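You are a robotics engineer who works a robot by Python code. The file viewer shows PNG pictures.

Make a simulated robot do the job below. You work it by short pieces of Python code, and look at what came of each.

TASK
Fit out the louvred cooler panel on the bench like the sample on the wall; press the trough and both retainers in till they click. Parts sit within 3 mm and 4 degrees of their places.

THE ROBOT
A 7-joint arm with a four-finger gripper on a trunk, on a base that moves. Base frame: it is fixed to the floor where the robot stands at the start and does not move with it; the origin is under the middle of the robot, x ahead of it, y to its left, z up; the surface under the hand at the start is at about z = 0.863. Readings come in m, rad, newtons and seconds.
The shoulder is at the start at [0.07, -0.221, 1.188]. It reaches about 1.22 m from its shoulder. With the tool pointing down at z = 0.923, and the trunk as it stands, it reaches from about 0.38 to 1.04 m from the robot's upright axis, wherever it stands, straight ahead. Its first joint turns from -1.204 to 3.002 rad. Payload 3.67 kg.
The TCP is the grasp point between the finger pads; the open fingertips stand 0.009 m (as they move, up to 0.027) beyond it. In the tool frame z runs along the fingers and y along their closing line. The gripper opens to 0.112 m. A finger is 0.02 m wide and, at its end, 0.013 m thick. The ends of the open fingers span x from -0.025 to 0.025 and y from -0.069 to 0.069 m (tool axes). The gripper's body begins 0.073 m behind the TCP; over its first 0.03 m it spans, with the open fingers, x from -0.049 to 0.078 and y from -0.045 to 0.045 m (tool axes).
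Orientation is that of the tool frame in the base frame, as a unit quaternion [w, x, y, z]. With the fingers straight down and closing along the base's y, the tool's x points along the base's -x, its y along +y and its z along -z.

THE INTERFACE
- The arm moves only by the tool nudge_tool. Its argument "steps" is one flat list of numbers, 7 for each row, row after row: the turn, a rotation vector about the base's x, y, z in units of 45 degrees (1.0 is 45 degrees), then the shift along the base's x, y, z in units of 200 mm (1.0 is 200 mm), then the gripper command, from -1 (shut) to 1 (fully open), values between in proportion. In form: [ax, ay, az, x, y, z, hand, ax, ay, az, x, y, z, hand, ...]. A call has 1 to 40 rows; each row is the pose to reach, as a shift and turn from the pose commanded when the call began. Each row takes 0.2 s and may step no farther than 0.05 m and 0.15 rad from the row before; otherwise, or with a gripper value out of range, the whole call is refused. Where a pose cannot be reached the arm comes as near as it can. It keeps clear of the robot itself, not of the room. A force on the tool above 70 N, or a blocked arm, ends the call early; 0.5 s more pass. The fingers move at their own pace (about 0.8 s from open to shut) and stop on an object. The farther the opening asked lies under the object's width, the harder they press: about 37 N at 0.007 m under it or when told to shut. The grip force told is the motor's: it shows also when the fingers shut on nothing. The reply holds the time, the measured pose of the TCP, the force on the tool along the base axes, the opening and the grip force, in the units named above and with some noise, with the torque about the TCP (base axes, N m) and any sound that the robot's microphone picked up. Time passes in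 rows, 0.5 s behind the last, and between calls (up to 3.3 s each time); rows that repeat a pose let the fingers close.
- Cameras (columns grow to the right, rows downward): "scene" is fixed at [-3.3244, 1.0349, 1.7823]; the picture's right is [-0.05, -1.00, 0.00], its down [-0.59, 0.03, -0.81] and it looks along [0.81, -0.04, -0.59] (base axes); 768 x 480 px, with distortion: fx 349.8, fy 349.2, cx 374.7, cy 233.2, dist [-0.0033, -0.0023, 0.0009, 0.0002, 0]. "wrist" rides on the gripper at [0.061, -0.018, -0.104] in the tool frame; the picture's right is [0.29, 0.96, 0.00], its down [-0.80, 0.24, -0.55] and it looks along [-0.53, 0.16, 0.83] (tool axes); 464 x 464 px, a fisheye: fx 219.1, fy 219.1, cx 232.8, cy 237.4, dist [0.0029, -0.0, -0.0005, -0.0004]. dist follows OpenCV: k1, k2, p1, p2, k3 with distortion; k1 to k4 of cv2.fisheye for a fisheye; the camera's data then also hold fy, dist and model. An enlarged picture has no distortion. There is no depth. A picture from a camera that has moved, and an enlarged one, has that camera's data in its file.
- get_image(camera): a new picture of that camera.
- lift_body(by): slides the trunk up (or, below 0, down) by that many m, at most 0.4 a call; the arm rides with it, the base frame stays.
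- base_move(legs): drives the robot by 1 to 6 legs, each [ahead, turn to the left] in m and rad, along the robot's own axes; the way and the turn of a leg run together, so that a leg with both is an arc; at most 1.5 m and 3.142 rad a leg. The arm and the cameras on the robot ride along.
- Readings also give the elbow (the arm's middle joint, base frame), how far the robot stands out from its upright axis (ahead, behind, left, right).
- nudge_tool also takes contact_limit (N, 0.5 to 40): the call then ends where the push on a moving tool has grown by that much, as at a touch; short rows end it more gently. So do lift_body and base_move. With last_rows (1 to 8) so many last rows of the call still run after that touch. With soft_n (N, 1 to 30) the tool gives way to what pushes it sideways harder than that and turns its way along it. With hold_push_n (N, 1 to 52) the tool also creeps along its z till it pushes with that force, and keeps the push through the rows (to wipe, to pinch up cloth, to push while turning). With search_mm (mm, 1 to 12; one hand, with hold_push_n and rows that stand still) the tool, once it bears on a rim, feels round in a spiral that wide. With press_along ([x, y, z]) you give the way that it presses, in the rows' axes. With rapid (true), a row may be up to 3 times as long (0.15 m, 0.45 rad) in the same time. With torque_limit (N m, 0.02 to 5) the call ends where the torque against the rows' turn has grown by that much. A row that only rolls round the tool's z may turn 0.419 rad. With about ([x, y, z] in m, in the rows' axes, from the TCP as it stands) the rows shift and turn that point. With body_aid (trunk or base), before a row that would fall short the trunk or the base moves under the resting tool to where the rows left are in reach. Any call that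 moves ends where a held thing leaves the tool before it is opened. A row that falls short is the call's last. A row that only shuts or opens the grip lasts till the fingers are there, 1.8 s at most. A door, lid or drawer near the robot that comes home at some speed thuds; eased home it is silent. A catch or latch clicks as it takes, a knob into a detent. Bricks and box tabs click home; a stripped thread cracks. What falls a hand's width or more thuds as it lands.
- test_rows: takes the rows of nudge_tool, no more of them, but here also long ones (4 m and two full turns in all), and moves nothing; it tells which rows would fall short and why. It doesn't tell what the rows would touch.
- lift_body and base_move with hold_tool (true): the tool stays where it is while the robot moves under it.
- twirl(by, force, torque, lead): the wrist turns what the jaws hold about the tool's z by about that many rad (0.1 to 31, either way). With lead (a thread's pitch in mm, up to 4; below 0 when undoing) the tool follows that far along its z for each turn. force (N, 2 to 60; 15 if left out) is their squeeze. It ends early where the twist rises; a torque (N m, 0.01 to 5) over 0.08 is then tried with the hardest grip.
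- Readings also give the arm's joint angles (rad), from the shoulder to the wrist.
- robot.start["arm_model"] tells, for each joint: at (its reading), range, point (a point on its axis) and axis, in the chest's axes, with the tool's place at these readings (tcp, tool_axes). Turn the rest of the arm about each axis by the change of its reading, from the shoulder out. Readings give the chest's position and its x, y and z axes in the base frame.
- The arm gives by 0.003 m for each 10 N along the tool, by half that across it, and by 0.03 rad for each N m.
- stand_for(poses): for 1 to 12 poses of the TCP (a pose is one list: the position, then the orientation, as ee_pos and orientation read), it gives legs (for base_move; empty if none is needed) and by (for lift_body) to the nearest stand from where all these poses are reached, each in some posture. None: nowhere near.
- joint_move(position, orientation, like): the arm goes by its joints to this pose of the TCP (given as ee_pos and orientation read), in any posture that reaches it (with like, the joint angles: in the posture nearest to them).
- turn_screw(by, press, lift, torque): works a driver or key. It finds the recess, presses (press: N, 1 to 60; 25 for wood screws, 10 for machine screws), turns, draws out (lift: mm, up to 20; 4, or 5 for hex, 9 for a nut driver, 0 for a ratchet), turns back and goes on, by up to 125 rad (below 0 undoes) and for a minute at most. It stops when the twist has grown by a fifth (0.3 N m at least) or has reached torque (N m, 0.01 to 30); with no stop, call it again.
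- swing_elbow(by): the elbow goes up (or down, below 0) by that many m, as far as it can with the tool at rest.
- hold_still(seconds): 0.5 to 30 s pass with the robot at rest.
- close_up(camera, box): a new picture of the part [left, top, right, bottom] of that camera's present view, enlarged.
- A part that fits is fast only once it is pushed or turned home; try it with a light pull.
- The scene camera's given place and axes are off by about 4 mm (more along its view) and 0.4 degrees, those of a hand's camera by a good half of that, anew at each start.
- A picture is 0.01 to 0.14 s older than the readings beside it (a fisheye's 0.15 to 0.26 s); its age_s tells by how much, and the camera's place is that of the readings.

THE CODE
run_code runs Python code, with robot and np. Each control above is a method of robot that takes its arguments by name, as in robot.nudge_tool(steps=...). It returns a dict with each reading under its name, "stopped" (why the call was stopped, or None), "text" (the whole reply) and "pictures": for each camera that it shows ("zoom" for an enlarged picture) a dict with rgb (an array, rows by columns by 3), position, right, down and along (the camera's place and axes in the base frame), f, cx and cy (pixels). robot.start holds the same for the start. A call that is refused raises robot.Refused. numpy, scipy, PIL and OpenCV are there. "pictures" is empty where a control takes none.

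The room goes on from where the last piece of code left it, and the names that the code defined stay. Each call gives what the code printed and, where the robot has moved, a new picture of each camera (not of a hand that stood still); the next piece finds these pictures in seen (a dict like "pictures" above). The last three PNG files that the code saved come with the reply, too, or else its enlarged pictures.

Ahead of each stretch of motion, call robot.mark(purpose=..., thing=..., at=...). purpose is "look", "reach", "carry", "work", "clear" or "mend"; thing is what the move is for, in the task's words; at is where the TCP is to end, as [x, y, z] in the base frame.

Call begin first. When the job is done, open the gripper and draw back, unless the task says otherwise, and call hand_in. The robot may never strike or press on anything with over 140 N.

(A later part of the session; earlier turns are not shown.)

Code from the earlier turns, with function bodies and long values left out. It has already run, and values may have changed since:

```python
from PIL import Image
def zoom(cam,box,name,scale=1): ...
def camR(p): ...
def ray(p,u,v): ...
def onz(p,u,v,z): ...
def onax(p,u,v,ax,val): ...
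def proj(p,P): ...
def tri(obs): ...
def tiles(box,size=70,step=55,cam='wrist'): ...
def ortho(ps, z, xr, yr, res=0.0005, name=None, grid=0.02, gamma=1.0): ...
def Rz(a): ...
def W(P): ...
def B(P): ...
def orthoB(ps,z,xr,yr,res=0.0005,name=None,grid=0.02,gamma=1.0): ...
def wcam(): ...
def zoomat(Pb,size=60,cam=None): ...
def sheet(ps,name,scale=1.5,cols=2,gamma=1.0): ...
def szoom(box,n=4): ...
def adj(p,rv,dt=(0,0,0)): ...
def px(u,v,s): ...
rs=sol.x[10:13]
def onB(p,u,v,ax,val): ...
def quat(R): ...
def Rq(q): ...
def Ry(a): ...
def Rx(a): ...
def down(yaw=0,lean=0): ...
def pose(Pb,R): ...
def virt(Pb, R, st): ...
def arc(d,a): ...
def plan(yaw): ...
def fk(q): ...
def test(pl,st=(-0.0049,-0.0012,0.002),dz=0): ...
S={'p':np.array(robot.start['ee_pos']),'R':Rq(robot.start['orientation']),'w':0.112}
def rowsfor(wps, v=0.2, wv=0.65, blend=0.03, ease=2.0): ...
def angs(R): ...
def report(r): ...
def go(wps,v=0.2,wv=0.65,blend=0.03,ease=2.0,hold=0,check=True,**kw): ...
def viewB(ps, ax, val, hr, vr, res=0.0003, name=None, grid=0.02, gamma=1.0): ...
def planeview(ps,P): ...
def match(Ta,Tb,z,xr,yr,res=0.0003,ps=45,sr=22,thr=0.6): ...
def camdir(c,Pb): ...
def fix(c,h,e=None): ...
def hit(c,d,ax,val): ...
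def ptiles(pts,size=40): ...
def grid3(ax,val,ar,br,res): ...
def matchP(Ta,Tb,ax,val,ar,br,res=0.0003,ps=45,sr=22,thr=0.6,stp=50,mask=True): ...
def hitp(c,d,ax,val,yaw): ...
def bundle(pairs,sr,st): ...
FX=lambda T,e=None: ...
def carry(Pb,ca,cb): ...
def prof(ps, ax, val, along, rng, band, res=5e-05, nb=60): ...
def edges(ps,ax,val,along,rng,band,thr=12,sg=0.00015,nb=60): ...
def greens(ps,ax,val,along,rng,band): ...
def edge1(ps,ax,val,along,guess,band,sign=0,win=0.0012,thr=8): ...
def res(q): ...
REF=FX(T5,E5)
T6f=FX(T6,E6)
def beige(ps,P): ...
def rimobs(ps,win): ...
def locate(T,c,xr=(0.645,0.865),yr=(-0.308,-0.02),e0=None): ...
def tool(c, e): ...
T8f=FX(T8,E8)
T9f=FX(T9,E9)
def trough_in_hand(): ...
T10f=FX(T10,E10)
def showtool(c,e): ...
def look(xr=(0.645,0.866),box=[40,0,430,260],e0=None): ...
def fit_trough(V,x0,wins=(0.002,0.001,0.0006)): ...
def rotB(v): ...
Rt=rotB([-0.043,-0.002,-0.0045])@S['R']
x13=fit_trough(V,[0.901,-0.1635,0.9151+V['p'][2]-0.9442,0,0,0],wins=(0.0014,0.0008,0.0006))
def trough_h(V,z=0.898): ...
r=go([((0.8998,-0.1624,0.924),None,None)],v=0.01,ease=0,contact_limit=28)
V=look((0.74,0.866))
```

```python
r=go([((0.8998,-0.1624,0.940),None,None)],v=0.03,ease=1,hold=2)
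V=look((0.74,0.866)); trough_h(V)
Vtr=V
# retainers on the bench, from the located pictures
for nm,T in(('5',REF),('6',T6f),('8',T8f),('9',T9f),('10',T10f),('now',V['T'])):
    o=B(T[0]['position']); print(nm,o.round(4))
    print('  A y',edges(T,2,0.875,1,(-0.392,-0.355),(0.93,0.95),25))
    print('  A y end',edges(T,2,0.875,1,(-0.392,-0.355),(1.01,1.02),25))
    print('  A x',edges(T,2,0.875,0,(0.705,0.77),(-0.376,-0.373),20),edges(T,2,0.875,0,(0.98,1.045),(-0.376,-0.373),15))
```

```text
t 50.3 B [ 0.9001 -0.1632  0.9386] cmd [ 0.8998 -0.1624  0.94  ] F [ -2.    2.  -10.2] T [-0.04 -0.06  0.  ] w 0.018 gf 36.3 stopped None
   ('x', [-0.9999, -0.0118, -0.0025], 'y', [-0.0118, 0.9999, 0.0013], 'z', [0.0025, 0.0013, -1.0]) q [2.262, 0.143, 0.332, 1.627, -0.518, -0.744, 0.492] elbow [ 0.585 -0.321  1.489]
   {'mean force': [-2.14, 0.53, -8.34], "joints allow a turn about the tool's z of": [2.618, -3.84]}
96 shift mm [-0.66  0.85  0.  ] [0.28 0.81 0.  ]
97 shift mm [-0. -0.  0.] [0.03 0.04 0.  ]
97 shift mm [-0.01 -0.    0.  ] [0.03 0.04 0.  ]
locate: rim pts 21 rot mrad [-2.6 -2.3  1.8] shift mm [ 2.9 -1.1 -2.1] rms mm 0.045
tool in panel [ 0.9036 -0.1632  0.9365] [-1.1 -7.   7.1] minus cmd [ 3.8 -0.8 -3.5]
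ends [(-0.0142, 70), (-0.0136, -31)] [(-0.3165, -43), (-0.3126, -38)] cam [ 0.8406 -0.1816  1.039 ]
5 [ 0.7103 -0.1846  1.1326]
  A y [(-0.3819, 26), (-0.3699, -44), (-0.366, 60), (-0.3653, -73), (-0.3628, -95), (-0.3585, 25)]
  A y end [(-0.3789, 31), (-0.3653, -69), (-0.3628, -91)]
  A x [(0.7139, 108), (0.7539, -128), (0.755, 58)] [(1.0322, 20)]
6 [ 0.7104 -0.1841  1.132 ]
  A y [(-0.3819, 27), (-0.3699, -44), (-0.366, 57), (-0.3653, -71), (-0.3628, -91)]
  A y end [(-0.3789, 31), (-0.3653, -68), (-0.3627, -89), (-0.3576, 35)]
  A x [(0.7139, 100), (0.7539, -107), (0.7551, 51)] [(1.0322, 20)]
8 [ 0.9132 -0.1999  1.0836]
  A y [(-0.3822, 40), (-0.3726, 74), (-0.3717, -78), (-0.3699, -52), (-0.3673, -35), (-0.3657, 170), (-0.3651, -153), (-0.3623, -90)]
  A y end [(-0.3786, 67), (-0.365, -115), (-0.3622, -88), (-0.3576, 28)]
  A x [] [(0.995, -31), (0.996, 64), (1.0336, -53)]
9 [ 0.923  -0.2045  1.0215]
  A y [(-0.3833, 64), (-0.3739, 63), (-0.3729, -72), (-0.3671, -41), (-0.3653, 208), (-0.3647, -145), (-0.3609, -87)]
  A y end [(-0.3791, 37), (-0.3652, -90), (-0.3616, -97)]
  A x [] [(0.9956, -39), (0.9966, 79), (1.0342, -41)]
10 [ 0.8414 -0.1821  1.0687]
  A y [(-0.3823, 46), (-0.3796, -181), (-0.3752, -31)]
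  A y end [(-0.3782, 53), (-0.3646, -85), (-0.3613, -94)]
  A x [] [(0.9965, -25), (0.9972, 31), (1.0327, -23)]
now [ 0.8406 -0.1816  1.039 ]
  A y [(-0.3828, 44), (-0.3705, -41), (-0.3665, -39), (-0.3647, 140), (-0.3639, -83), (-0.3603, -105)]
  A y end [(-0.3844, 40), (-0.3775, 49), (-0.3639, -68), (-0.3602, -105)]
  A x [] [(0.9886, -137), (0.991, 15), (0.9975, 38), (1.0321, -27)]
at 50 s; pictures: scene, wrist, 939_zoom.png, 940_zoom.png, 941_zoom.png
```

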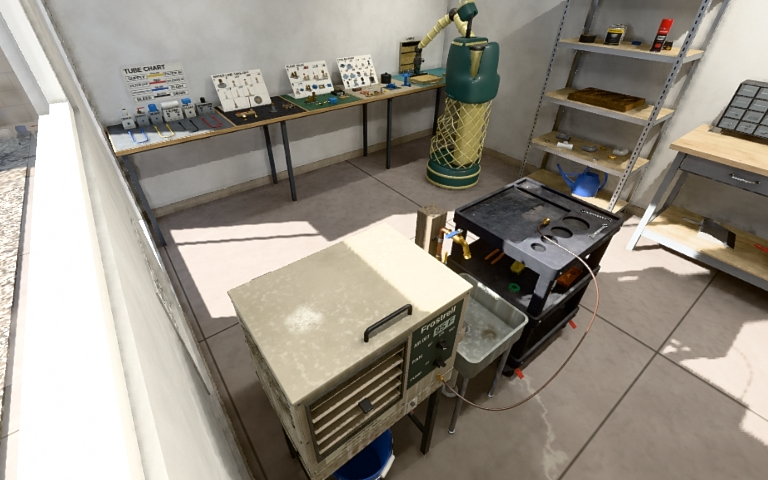

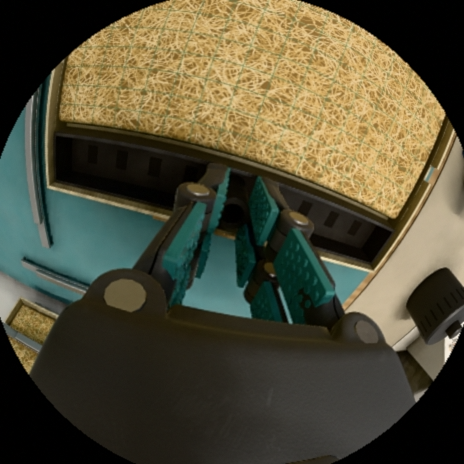

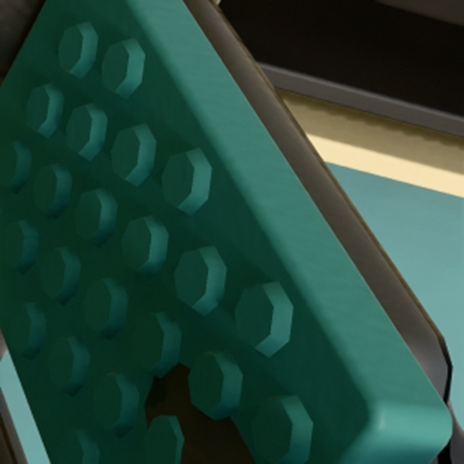

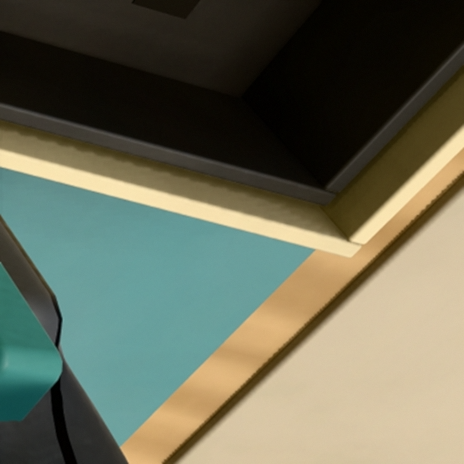

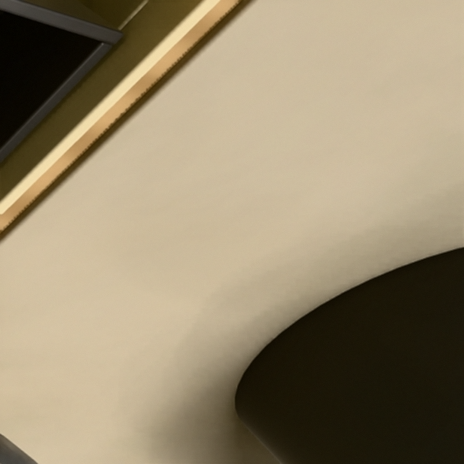

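```python
robot.mark(purpose='clear',thing='trough',at=W((0.8998,-0.1624,0.938)).tolist())
r=go([((0.8998,-0.1624,0.938),None,0.03)],ease=0)
robot.mark(purpose='reach',thing='retainer',at=W((0.8734,-0.3727,0.900)).tolist())
r=go([((0.8995,-0.165,0.968),None,None),((0.876,-0.355,0.965),down(),None),((0.8734,-0.3727,0.94),None,None),((0.8734,-0.3727,0.904),None,None)],v=0.15,blend=0.02,hold=1)
V=look((0.72,0.866),box=[140,0,430,310])
orthoB(V['T'],0.8728,(0.70,1.05),(-0.43,-0.29),res=0.00025,name='o1.png',grid=0.02,gamma=0.8);
for x in (0.73,0.745,0.78,0.83,0.93): print(x,edges(V['T'],2,0.8728,1,(-0.39,-0.355),(x-0.005,x+0.005),20))
print(B(V['cf']['position']), edges(V['T'],2,0.8728,0,(0.705,0.77),(-0.375,-0.372),15))
```

```text
t 51.1 B [ 0.8993 -0.1633  0.9397] cmd [ 0.8998 -0.1624  0.938 ] F [-0.5 -0.7 -0.9] T [-0.01  0.01 -0.01] w 0.0302 gf 0.2 stopped None
   ('x', [-1.0, -0.0074, -0.0044], 'y', [-0.0074, 1.0, 0.0007], 'z', [0.0044, 0.0007, -1.0]) q [2.262, 0.145, 0.332, 1.623, -0.517, -0.749, 0.49] elbow [ 0.585 -0.321  1.489]
   {"joints allow a turn about the tool's z of": [2.618, -3.84]}
t 54.1 B [ 0.8733 -0.3747  0.9048] cmd [ 0.8734 -0.3727  0.904 ] F [0.7 0.6 0.5] T [ 0.02  0.03 -0.01] w 0.0302 gf 0.0 stopped None
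   ('x', [-1.0, -0.001, -0.0037], 'y', [-0.0011, 1.0, 0.0051], 'z', [0.0037, 0.0051, -1.0]) q [2.283, 0.415, 0.173, 1.681, -0.641, -0.7, 0.305] elbow [ 0.546 -0.46   1.473]
   {"joints allow a turn about the tool's z of": [3.84, -3.665]}
51 shift mm [-0.16  2.19  0.  ] [0.28 0.18 0.  ]
51 shift mm [0. 0. 0.] [0.03 0.04 0.  ]
51 shift mm [0.   0.01 0.  ] [0.03 0.06 0.  ]
locate: rim pts 14 rot mrad [-2.2 -1.  -0.9] shift mm [ 2.8 -2.  -1.6] rms mm 0.105
tool in panel [ 0.8769 -0.3766  0.9032] [ 2.8 -5.3  1.1] minus cmd [ 3.5 -3.9 -0.8]
0.73 [(-0.3827, -23), (-0.3811, 242), (-0.3679, -259)]
0.745 [(-0.3826, -28), (-0.3818, 99), (-0.3811, 310), (-0.3679, -306)]
0.78 [(-0.3826, -26), (-0.3818, 101), (-0.3811, 225), (-0.3803, -209), (-0.3782, 180), (-0.3689, -180), (-0.3676, 49)]
0.83 [(-0.3828, -20), (-0.3818, 92), (-0.3812, 118), (-0.3806, -134), (-0.3781, 118), (-0.369, -128)]
0.93 [(-0.3814, 129), (-0.3802, -104), (-0.3796, 79), (-0.3676, -77)]
[ 0.81388059 -0.39485415  1.00581911] [(0.7238, 232), (0.7521, -344), (0.7532, 123)]
at 54 s; pictures: scene, wrist, o1.png
```

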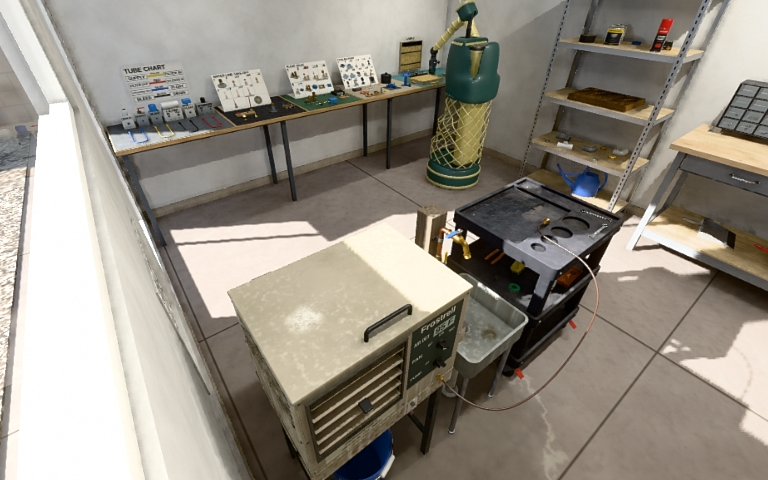

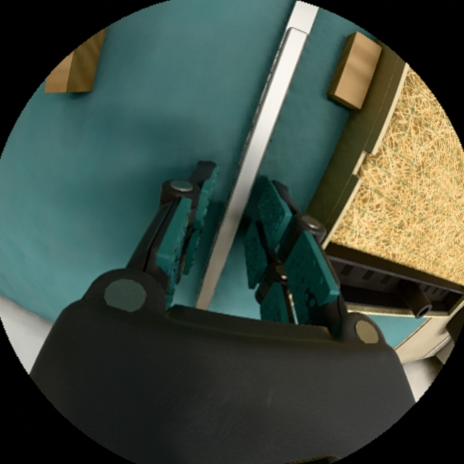

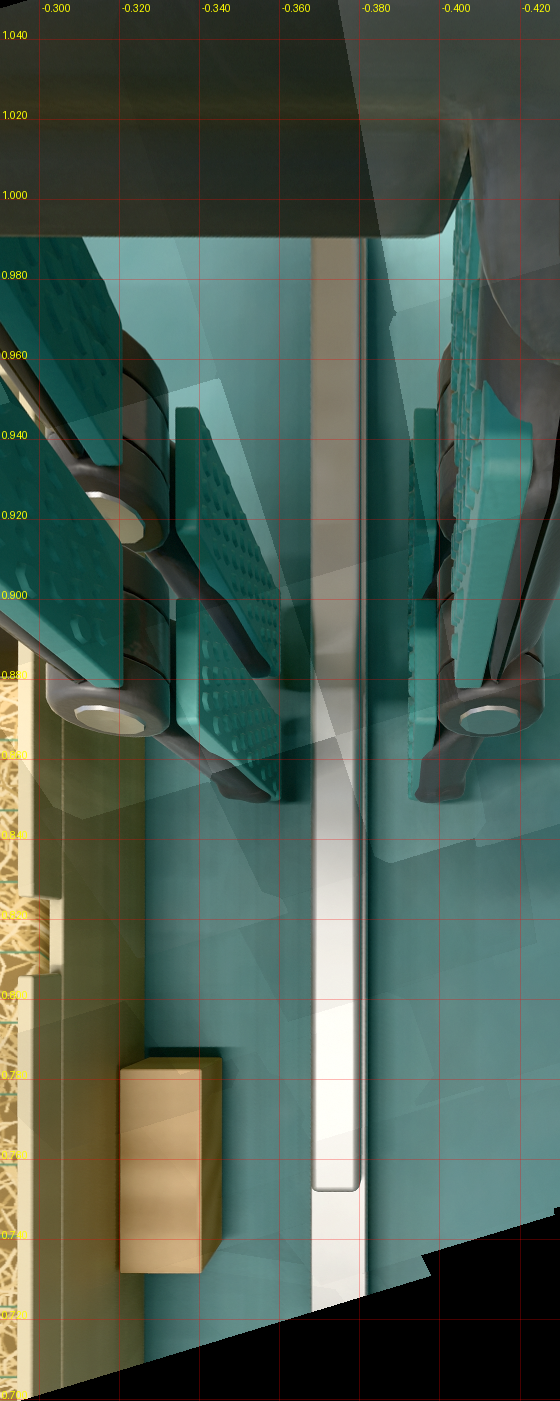

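```python
VA=V
r=go([((0.8734,-0.3707,0.901),None,0.022)],v=0.02,ease=0)
r=go([((0.8734,-0.3707,0.901),None,0.0)],ease=0)
V=look((0.72,0.866),box=[140,0,430,310]); VA2=V
orthoB(V['T'],0.8728,(0.70,1.05),(-0.43,-0.29),res=0.00025,name='o1.png',grid=0.02,gamma=0.8);
for x in (0.735,0.745,0.78,0.83,0.93): print(x,edges(V['T'],2,0.8728,1,(-0.39,-0.355),(x-0.005,x+0.005),20))
print(B(V['cf']['position']), edges(V['T'],2,0.8728,0,(0.705,0.77),(-0.375,-0.372),15))
```

```text
t 54.8 B [ 0.8743 -0.3721  0.9016] cmd [ 0.8734 -0.3707  0.901 ] F [0.3 0.6 0.4] T [ 0.   -0.01 -0.04] w 0.0226 gf 0.0 stopped None
   ('x', [-1.0, -0.001, -0.0037], 'y', [-0.0011, 1.0, 0.0051], 'z', [0.0037, 0.0051, -1.0]) q [2.276, 0.412, 0.175, 1.679, -0.641, -0.695, 0.309] elbow [ 0.552 -0.453  1.472]
   {"joints allow a turn about the tool's z of": [3.84, -3.665]}
t 56.0 B [ 0.8738 -0.3716  0.902 ] cmd [ 0.8734 -0.3707  0.901 ] F [ 0.2 -0.5  0.6] T [ 0.03  0.01 -0.02] w 0.012 gf 37.3 stopped None
   ('x', [-1.0, -0.0016, -0.003], 'y', [-0.0017, 1.0, 0.0096], 'z', [0.003, 0.0096, -0.9999]) q [2.278, 0.41, 0.176, 1.681, -0.639, -0.696, 0.309] elbow [ 0.552 -0.453  1.472]
   {'mean force': [0.08, 0.02, 0.16], "joints allow a turn about the tool's z of": [3.84, -3.665]}
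49 shift mm [0.3 2.3 0. ] [0.37 0.26 0.  ]
49 shift mm [0. 0. 0.] [0.03 0.04 0.  ]
49 shift mm [0.   0.01 0.  ] [0.03 0.06 0.  ]
locate: rim pts 14 rot mrad [-3.3 -0.   0.1] shift mm [ 2.5 -1.6 -1.8] rms mm 0.110
tool in panel [ 0.8774 -0.3742  0.9001] [ 3.3 -5.2  1.3] minus cmd [ 4.  -3.5 -0.9]
0.735 [(-0.3826, -24), (-0.3811, 278), (-0.3679, -278)]
0.745 [(-0.3825, -27), (-0.3818, 103), (-0.3811, 315), (-0.3679, -312)]
0.78 [(-0.3825, -25), (-0.3818, 98), (-0.3811, 228), (-0.3803, -208), (-0.3782, 172), (-0.3689, -174), (-0.3676, 47)]
0.83 [(-0.3826, -21), (-0.3818, 97), (-0.3812, 128), (-0.3805, -137), (-0.3781, 123), (-0.369, -129)]
0.93 [(-0.3871, -21), (-0.3814, 32), (-0.381, -37), (-0.3755, 134), (-0.3675, -85), (-0.3589, -23), (-0.3567, -21)]
[ 0.81435836 -0.39251613  1.00270534] [(0.7269, 236), (0.7522, -357), (0.753, 128)]
at 56 s; pictures: scene, wrist, o1.png
```

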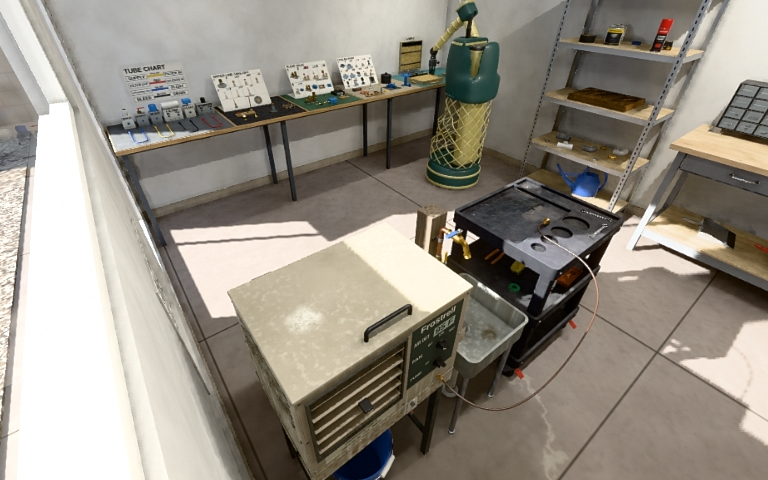

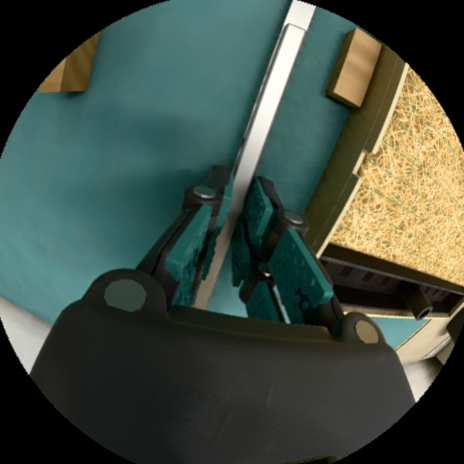

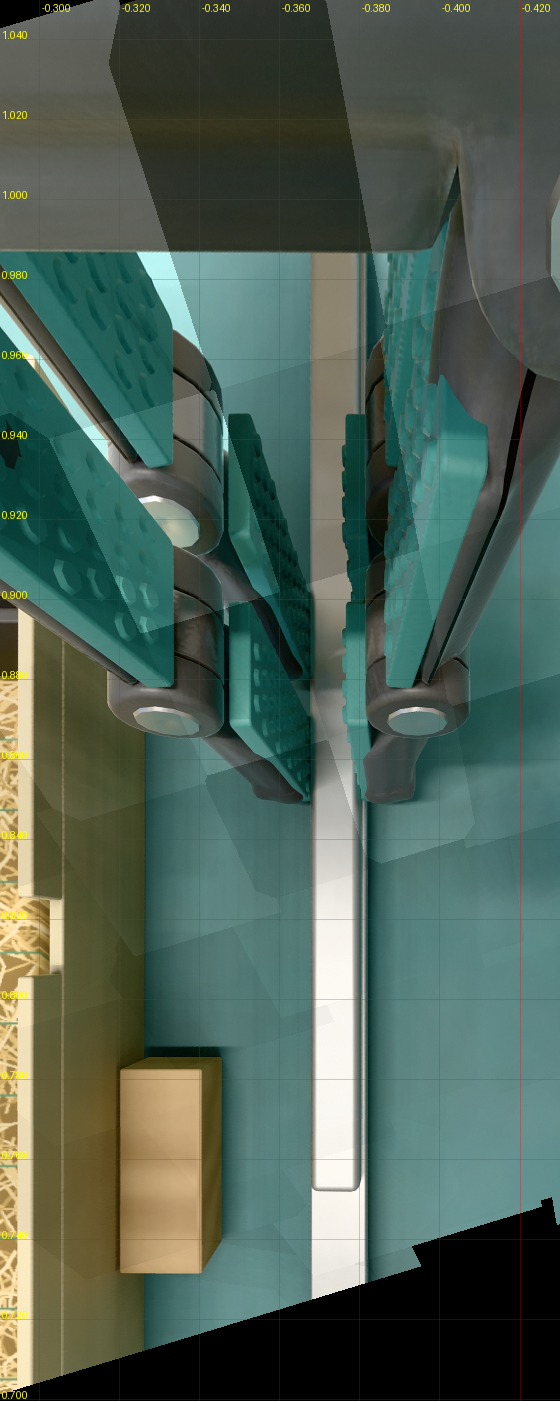

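```python
robot.mark(purpose='carry',thing='retainer',at=W((0.8143,-0.1615,0.927)).tolist())
r=go([((0.8734,-0.3707,0.962),None,None),((0.817,-0.172,0.966),down(-86),None),((0.8143,-0.1615,0.955),down(-90),None),((0.8143,-0.1615,0.946),None,None)],v=0.11,wv=0.6,blend=0.015,hold=1)
assert not r['stopped']
def ret_in_hand(V,Vg,z=0.8728):
    out=[]
    for p in V['T']:
        q=dict(p)
        for k in('position','right','down','along'): q[k]=Vg['cf'][k]
        out.append(q)
    return out
V=look(box=[60,0,400,310])
Tg=ret_in_hand(V,VA2)
for x in (0.745,0.83): print(x,edges(Tg,2,0.8728,1,(-0.386,-0.363),(x-0.005,x+0.005),60))
print(edges(Tg,2,0.8728,0,(0.74,0.77),(-0.375,-0.372),15))
RA=np.array([[0.8748+d,-0.3748,0.8728] for d in(-0.155,0,0.155)])
print(carry(RA,VA2['cf'],V['cf']).round(4))
zr=carry(RA,VA2['cf'],V['cf'])[1,2]
orthoB(V['T'],zr,(0.76,0.87),(-0.33,0.02),res=0.00025,name='o1.png',grid=0.02,gamma=0.8);
s8=adj(szoom([402,60,438,83]),rs); sheet([s8],'z3.png',1.8,1,0.8)
```

```text
t 60.2 B [ 0.8134 -0.163   0.9481] cmd [ 0.8143 -0.1615  0.946 ] F [ 0.3 -0.4 -0.3] T [-0.    0.05  0.  ] w 0.012 gf 36.6 stopped None
   ('x', [-0.0092, 1.0, -0.0007], 'y', [0.9999, 0.0092, 0.0116], 'z', [0.0116, -0.0006, -0.9999]) q [2.436, -0.129, 0.077, 1.868, 0.089, -0.552, 1.625] elbow [ 0.526 -0.184  1.556]
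   {"joints allow a turn about the tool's z of": [0.698, -5.585]}
214 shift mm [2.32 2.22 0.  ] [0.29 0.2  0.  ]
216 shift mm [-0.  0.  0.] [0.04 0.05 0.  ]
216 shift mm [-0. -0.  0.] [0.04 0.05 0.  ]
locate: rim pts 22 rot mrad [-3.2  2.1 -1.7] shift mm [ 1.2 -2.7 -1.1] rms mm 0.053
tool in panel [ 0.8144 -0.1656  0.9473] [-4.9 -5.6  8.7] minus cmd [ 0.1 -4.1  1.3]
0.745 [(-0.3815, 153), (-0.3679, -139), (-0.3668, 67)]
0.83 [(-0.3818, -76), (-0.3812, 214), (-0.3803, -213), (-0.3784, 116), (-0.3778, -93), (-0.3691, -64), (-0.3675, -116), (-0.3662, 115)]
[(0.7522, -66), (0.7533, 75), (0.7581, 16), (0.7667, 15)]
[[ 0.8127 -0.0081  0.92  ]
 [ 0.8138 -0.1631  0.9199]
 [ 0.815  -0.3181  0.9199]]
at 60 s; pictures: scene, wrist, o1.png, z3.png
```

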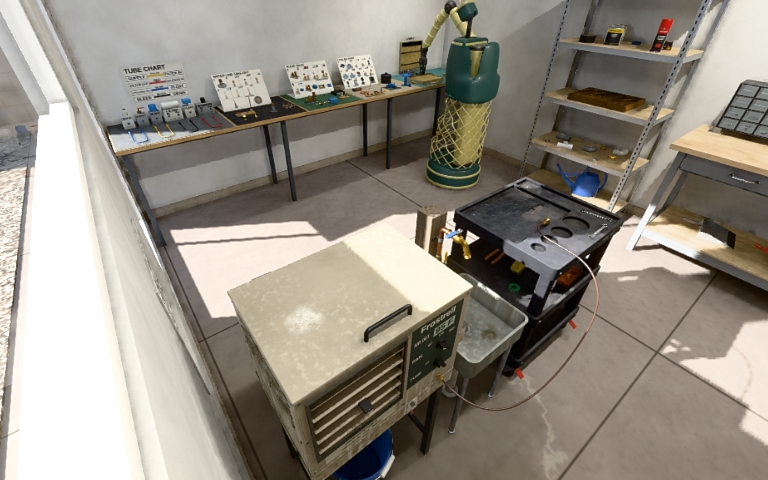

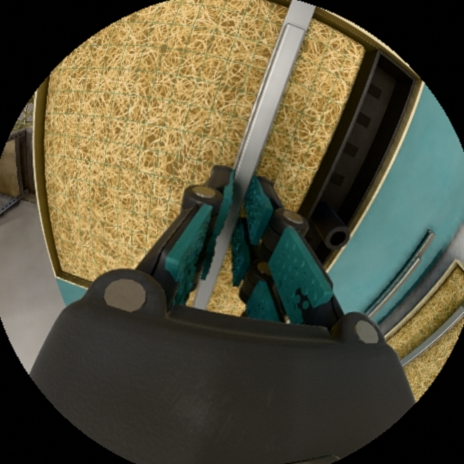

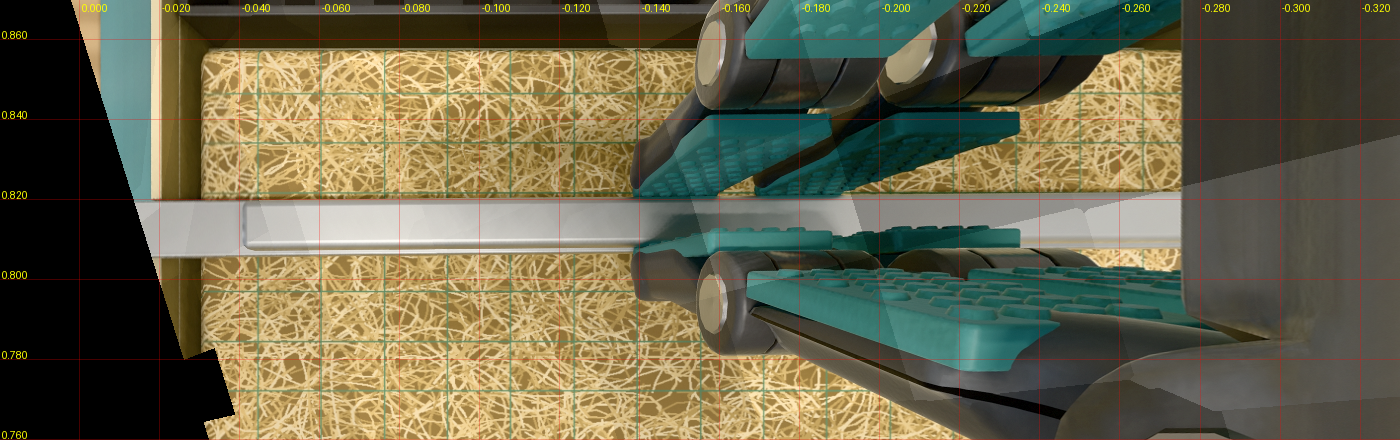

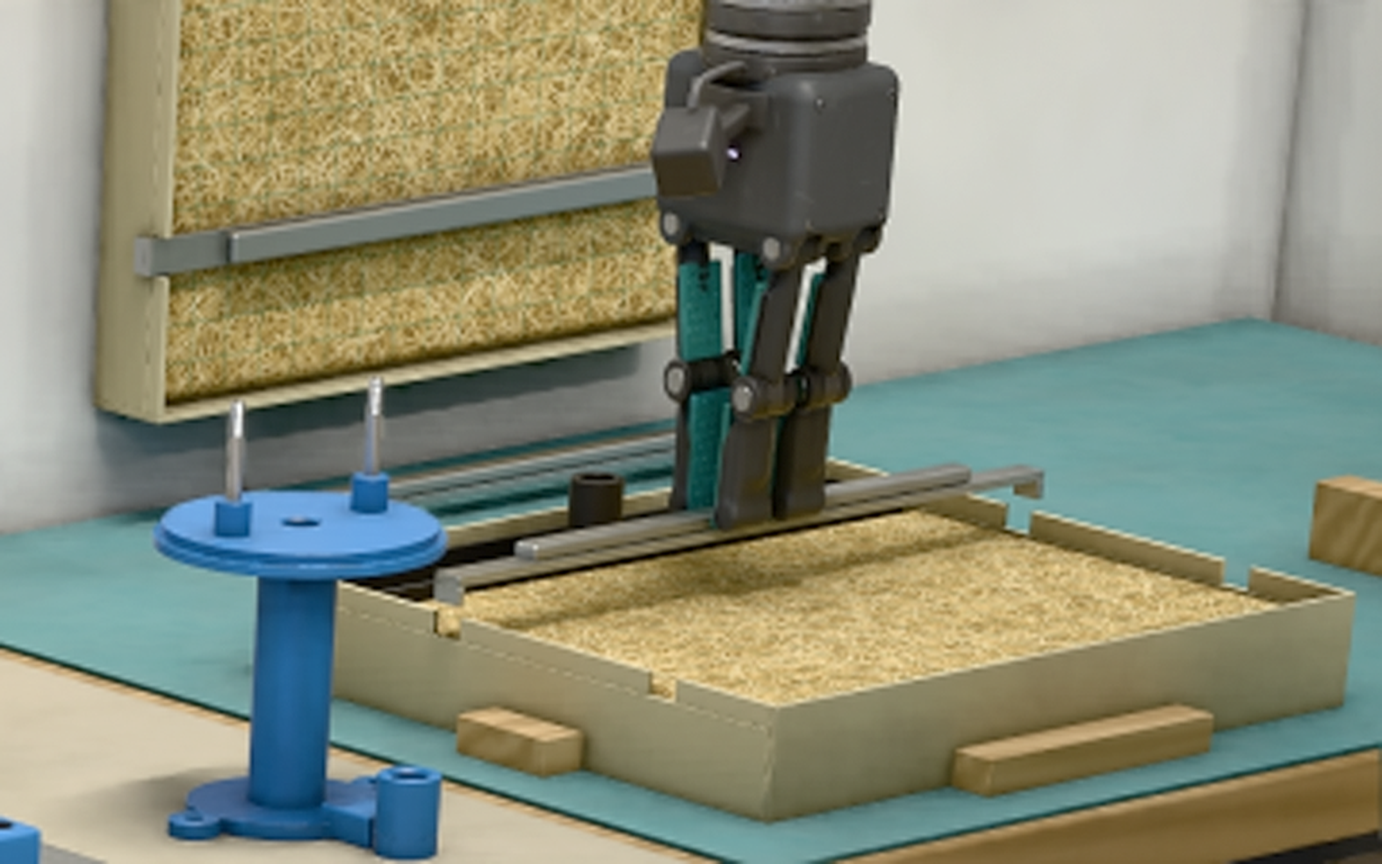

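```python
def resync(Pb,R): S['p']=W(Pb); S['R']=R
r=go([((0.8159,-0.1618,0.9425),Rz(-0.0074)@down(-90),None),((0.8159,-0.1618,0.935),None,None)],v=0.015,blend=0,ease=0,contact_limit=4)
V=look(box=[60,0,400,310])
print(carry(RA,VA2['cf'],V['cf']).round(4))
s8=adj(szoom([408,68,434,82]),rs); sheet([s8],'z3.png',1.8,1,0.8)
```

```text
t 61.4 B [ 0.8155 -0.1618  0.9363] cmd [ 0.8159 -0.1618  0.935 ] F [-0.1  0.8 -1.7] T [ 0.    0.02 -0.03] w 0.012 gf 36.6 stopped None
   ('x', [0.0006, 1.0, 0.001], 'y', [1.0, -0.0006, 0.0062], 'z', [0.0062, 0.001, -1.0]) q [2.417, -0.133, 0.073, 1.861, 0.094, -0.539, 1.63] elbow [ 0.531 -0.183  1.549]
   {"joints allow a turn about the tool's z of": [0.698, -5.585]}
192 shift mm [4.39 3.55 0.  ] [0.37 0.63 0.  ]
201 shift mm [-0. -0.  0.] [0.04 0.05 0.  ]
201 shift mm [-0. -0.  0.] [0.04 0.06 0.  ]
locate: rim pts 21 rot mrad [-4.3  0.7  1.2] shift mm [-0.7 -3.3 -0.2] rms mm 0.056
tool in panel [ 0.8161 -0.1653  0.9361] [-2.9 -6.2  9. ] minus cmd [ 0.2 -3.5  1.1]
[[ 0.8155 -0.0077  0.9092]
 [ 0.8156 -0.1627  0.9088]
 [ 0.8156 -0.3177  0.9084]]
at 61 s; pictures: scene, wrist, z3.png
```

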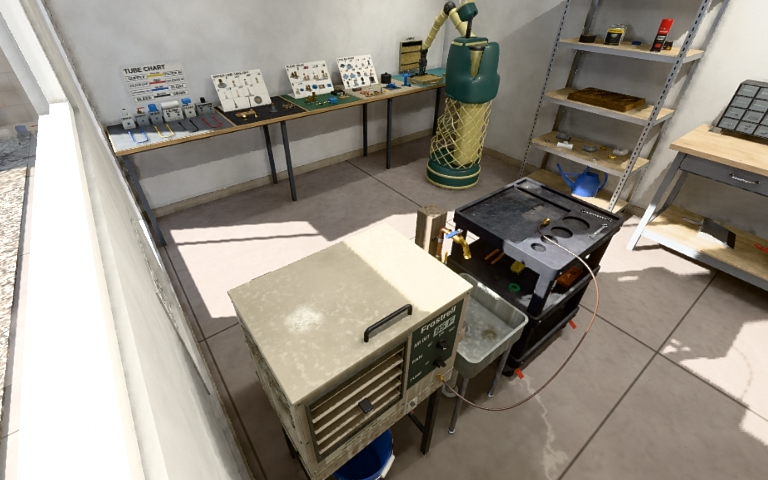

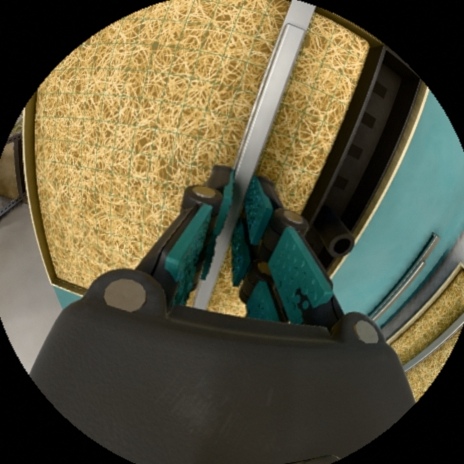

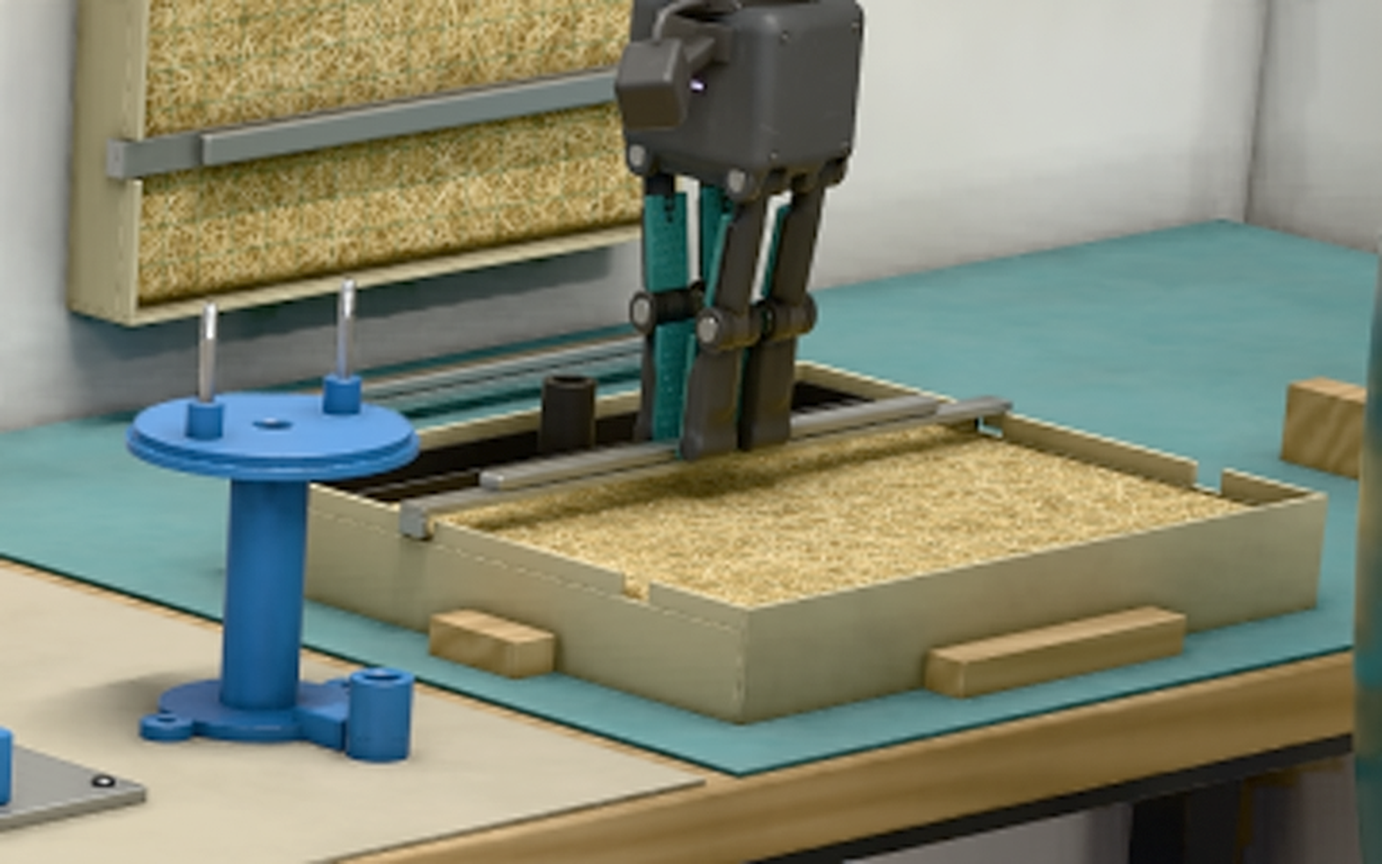

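```python
RA_R=S['R']
r=go([((0.8159,-0.1629,0.9335),None,None),((0.8159,-0.1629,0.9245),None,None)],v=0.012,blend=0,ease=0,contact_limit=4)
V=look(box=[60,0,400,310])
print(carry(RA,VA2['cf'],V['cf']).round(4))
Tg=ret_in_hand(V,VA2)
for x in (0.745,0.83): print(x,edges(Tg,2,0.8728,1,(-0.386,-0.363),(x-0.005,x+0.005),60))
print(edges(Tg,2,0.8728,0,(0.74,0.77),(-0.375,-0.372),15))
s8=adj(szoom([408,68,434,82]),rs); sheet([s8],'z3.png',1.8,1,0.8)
```

```text
t 62.8 B [ 0.8166 -0.1629  0.9325] cmd [ 0.8166 -0.1629  0.9325] F [-1.1  0.7 -0.7] T [0.04 0.07 0.18] w 0.012 gf 36.8 stopped stopped in row 5: the force on the tool changed by as much as was asked; the commanded pose now lies on the row's line, as far along as the tool got
   ('x', [0.0024, 1.0, 0.0064], 'y', [1.0, -0.0024, 0.0079], 'z', [0.0079, 0.0064, -0.9999]) q [2.409, -0.127, 0.072, 1.859, 0.098, -0.538, 1.625] elbow [ 0.536 -0.181  1.547]
   {"joints allow a turn about the tool's z of": [0.698, -5.585], 'stopped in row 5': "the force on the tool changed by as much as was asked; the commanded pose now lies on the row's line, as far along as the tool got"}
188 shift mm [1.91 3.29 0.  ] [0.19 0.23 0.  ]
189 shift mm [-0.  0.  0.] [0.04 0.05 0.  ]
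189 shift mm [-0. -0.  0.] [0.04 0.06 0.  ]
locate: rim pts 20 rot mrad [-2.9  0.4  1.5] shift mm [ 0.8 -3.9 -1.8] rms mm 0.060
tool in panel [ 0.8162 -0.1676  0.9313] [-5.4  2.9  1.9] minus cmd [-0.4 -4.7 -1.2]
[[ 0.8159 -0.0099  0.9049]
 [ 0.8157 -0.1649  0.904 ]
 [ 0.8154 -0.3199  0.903 ]]
0.745 [(-0.3814, 164), (-0.3678, -135), (-0.367, 65), (-0.3656, 71)]
0.83 [(-0.3812, 224), (-0.3802, -236), (-0.3784, 118), (-0.3778, -94), (-0.3691, -64), (-0.3675, -119), (-0.3657, -74), (-0.3653, 87)]
[(0.7519, -67), (0.753, 83), (0.7581, 21), (0.7666, -16)]
at 63 s; pictures: scene, wrist, z3.png
```

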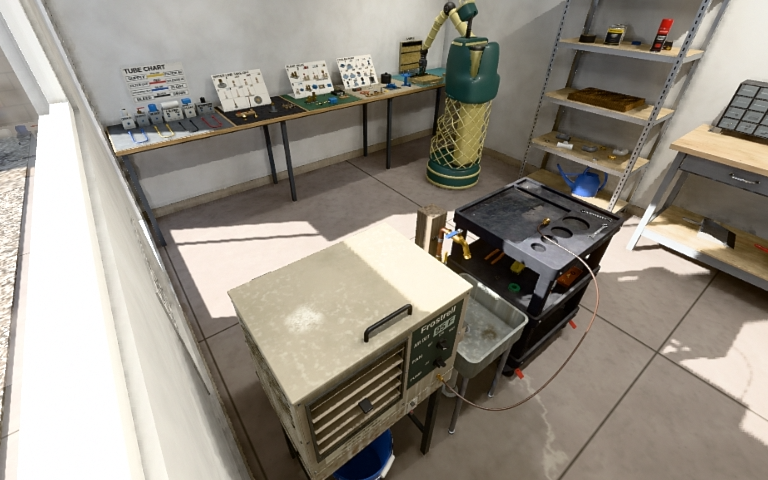

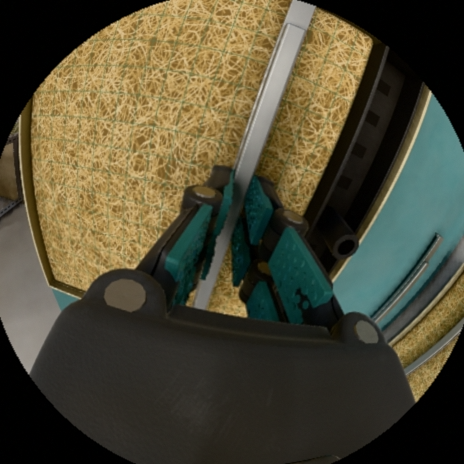

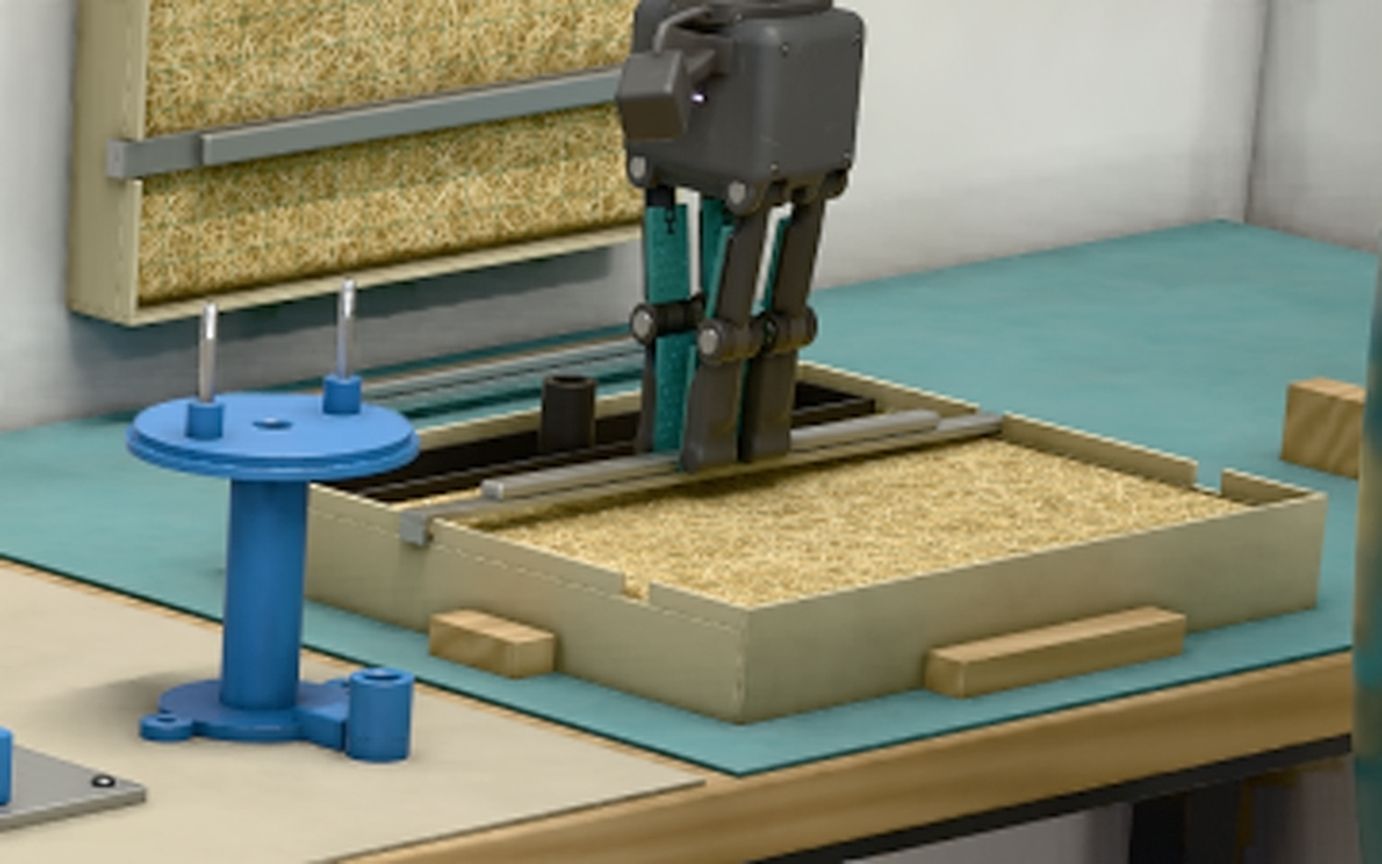

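```python
resync((0.8159,-0.1629,0.9305),RA_R)
r=go([((0.8159,-0.1614,0.9310),None,None)],v=0.01,ease=0)
V=look(box=[60,0,400,310])
print(carry(RA,VA2['cf'],V['cf']).round(4))
Image.fromarray(V['c']['rgb']).save('z3.png')
```

```text
t 63.4 B [ 0.8163 -0.1618  0.9316] cmd [ 0.8159 -0.1614  0.931 ] F [ 0.3 -1.4 -0.4] T [ 0.   -0.01  0.  ] w 0.012 gf 37.0 stopped None
   ('x', [0.0024, 1.0, -0.0035], 'y', [1.0, -0.0024, 0.0019], 'z', [0.0019, -0.0035, -1.0]) q [2.409, -0.136, 0.072, 1.855, 0.098, -0.545, 1.628] elbow [ 0.533 -0.179  1.545]
   {"joints allow a turn about the tool's z of": [0.698, -5.585]}
183 shift mm [2.8  3.56 0.  ] [0.21 0.31 0.  ]
186 shift mm [-0.  0.  0.] [0.05 0.05 0.  ]
186 shift mm [-0. -0.  0.] [0.04 0.06 0.  ]
locate: rim pts 19 rot mrad [1.  1.1 1.4] shift mm [-0.  -4.8 -1.6] rms mm 0.061
tool in panel [ 0.8164 -0.1661  0.9311] [-2.4 -1.4  6.8] minus cmd [ 0.5 -4.7  0.1]
[[ 0.816  -0.0085  0.9042]
 [ 0.8157 -0.1635  0.9038]
 [ 0.8154 -0.3185  0.9033]]
at 63 s; pictures: scene, wrist, z3.png
```

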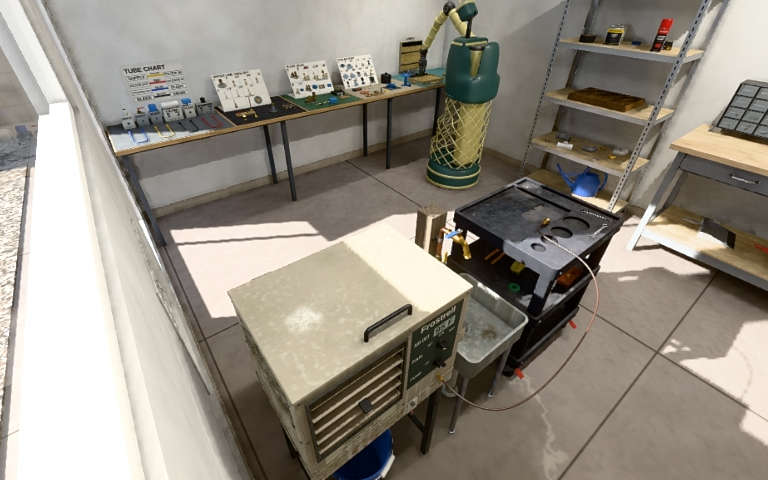

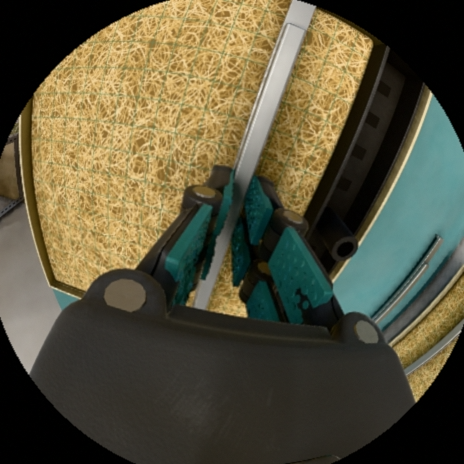

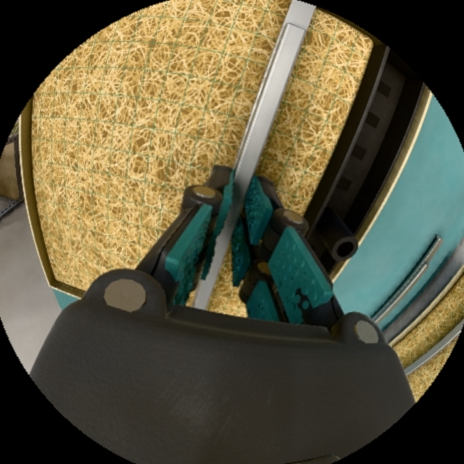

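```python
robot.mark(purpose='work',thing='retainer',at=W((0.8159,-0.1614,0.9257)).tolist())
r=go([((0.8159,-0.1614,0.918),None,None)],v=0.012,ease=0,contact_limit=20)
V=look(box=[60,0,400,310])
print(carry(RA,VA2['cf'],V['cf']).round(4))
Tg=ret_in_hand(V,VA2)
for x in (0.745,0.83): print(x,edges(Tg,2,0.8728,1,(-0.386,-0.363),(x-0.005,x+0.005),60))
print(edges(Tg,2,0.8728,0,(0.74,0.77),(-0.375,-0.372),15))
s8=adj(szoom([408,68,434,82]),rs); sheet([s8],'z3.png',1.8,1,0.8)
```

```text
t 64.8 B [ 0.8168 -0.163   0.928 ] cmd [ 0.8159 -0.1614  0.918 ] F [-2.6 -2.3 15.3] T [-0.2   0.01  0.01] w 0.012 gf 37.3 stopped None
   ('x', [0.0024, 1.0, -0.0079], 'y', [1.0, -0.0024, 0.0064], 'z', [0.0064, -0.0079, -0.9999]) q [2.398, -0.143, 0.068, 1.854, 0.099, -0.534, 1.63] elbow [ 0.54  -0.172  1.542]
   {"joints allow a turn about the tool's z of": [0.698, -5.585], 'heard': 'snap'}
178 shift mm [0.81 2.78 0.  ] [0.29 0.46 0.  ]
178 shift mm [-0. -0.  0.] [0.04 0.05 0.  ]
178 shift mm [-0. -0.  0.] [0.04 0.05 0.  ]
locate: rim pts 18 rot mrad [-2.1  2.2  1.4] shift mm [ 1.8 -3.7 -2.3] rms mm 0.059
tool in panel [ 0.8157 -0.1657  0.9264] [-10.7  -3.    6.7] minus cmd [-0.2 -4.3  8.4]
[[ 0.8154 -0.0083  0.8982]
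 [ 0.8151 -0.1633  0.8991]
 [ 0.8148 -0.3183  0.8999]]
0.745 [(-0.3815, 165), (-0.368, -101), (-0.3638, 64)]
0.83 [(-0.3812, 204), (-0.3803, -224), (-0.3784, 108), (-0.3779, -79), (-0.3691, -63), (-0.3675, -76), (-0.3641, -75), (-0.3636, 94)]
[(0.7519, -53), (0.753, 78), (0.7581, 21)]
at 65 s; pictures: scene, wrist, z3.png
```

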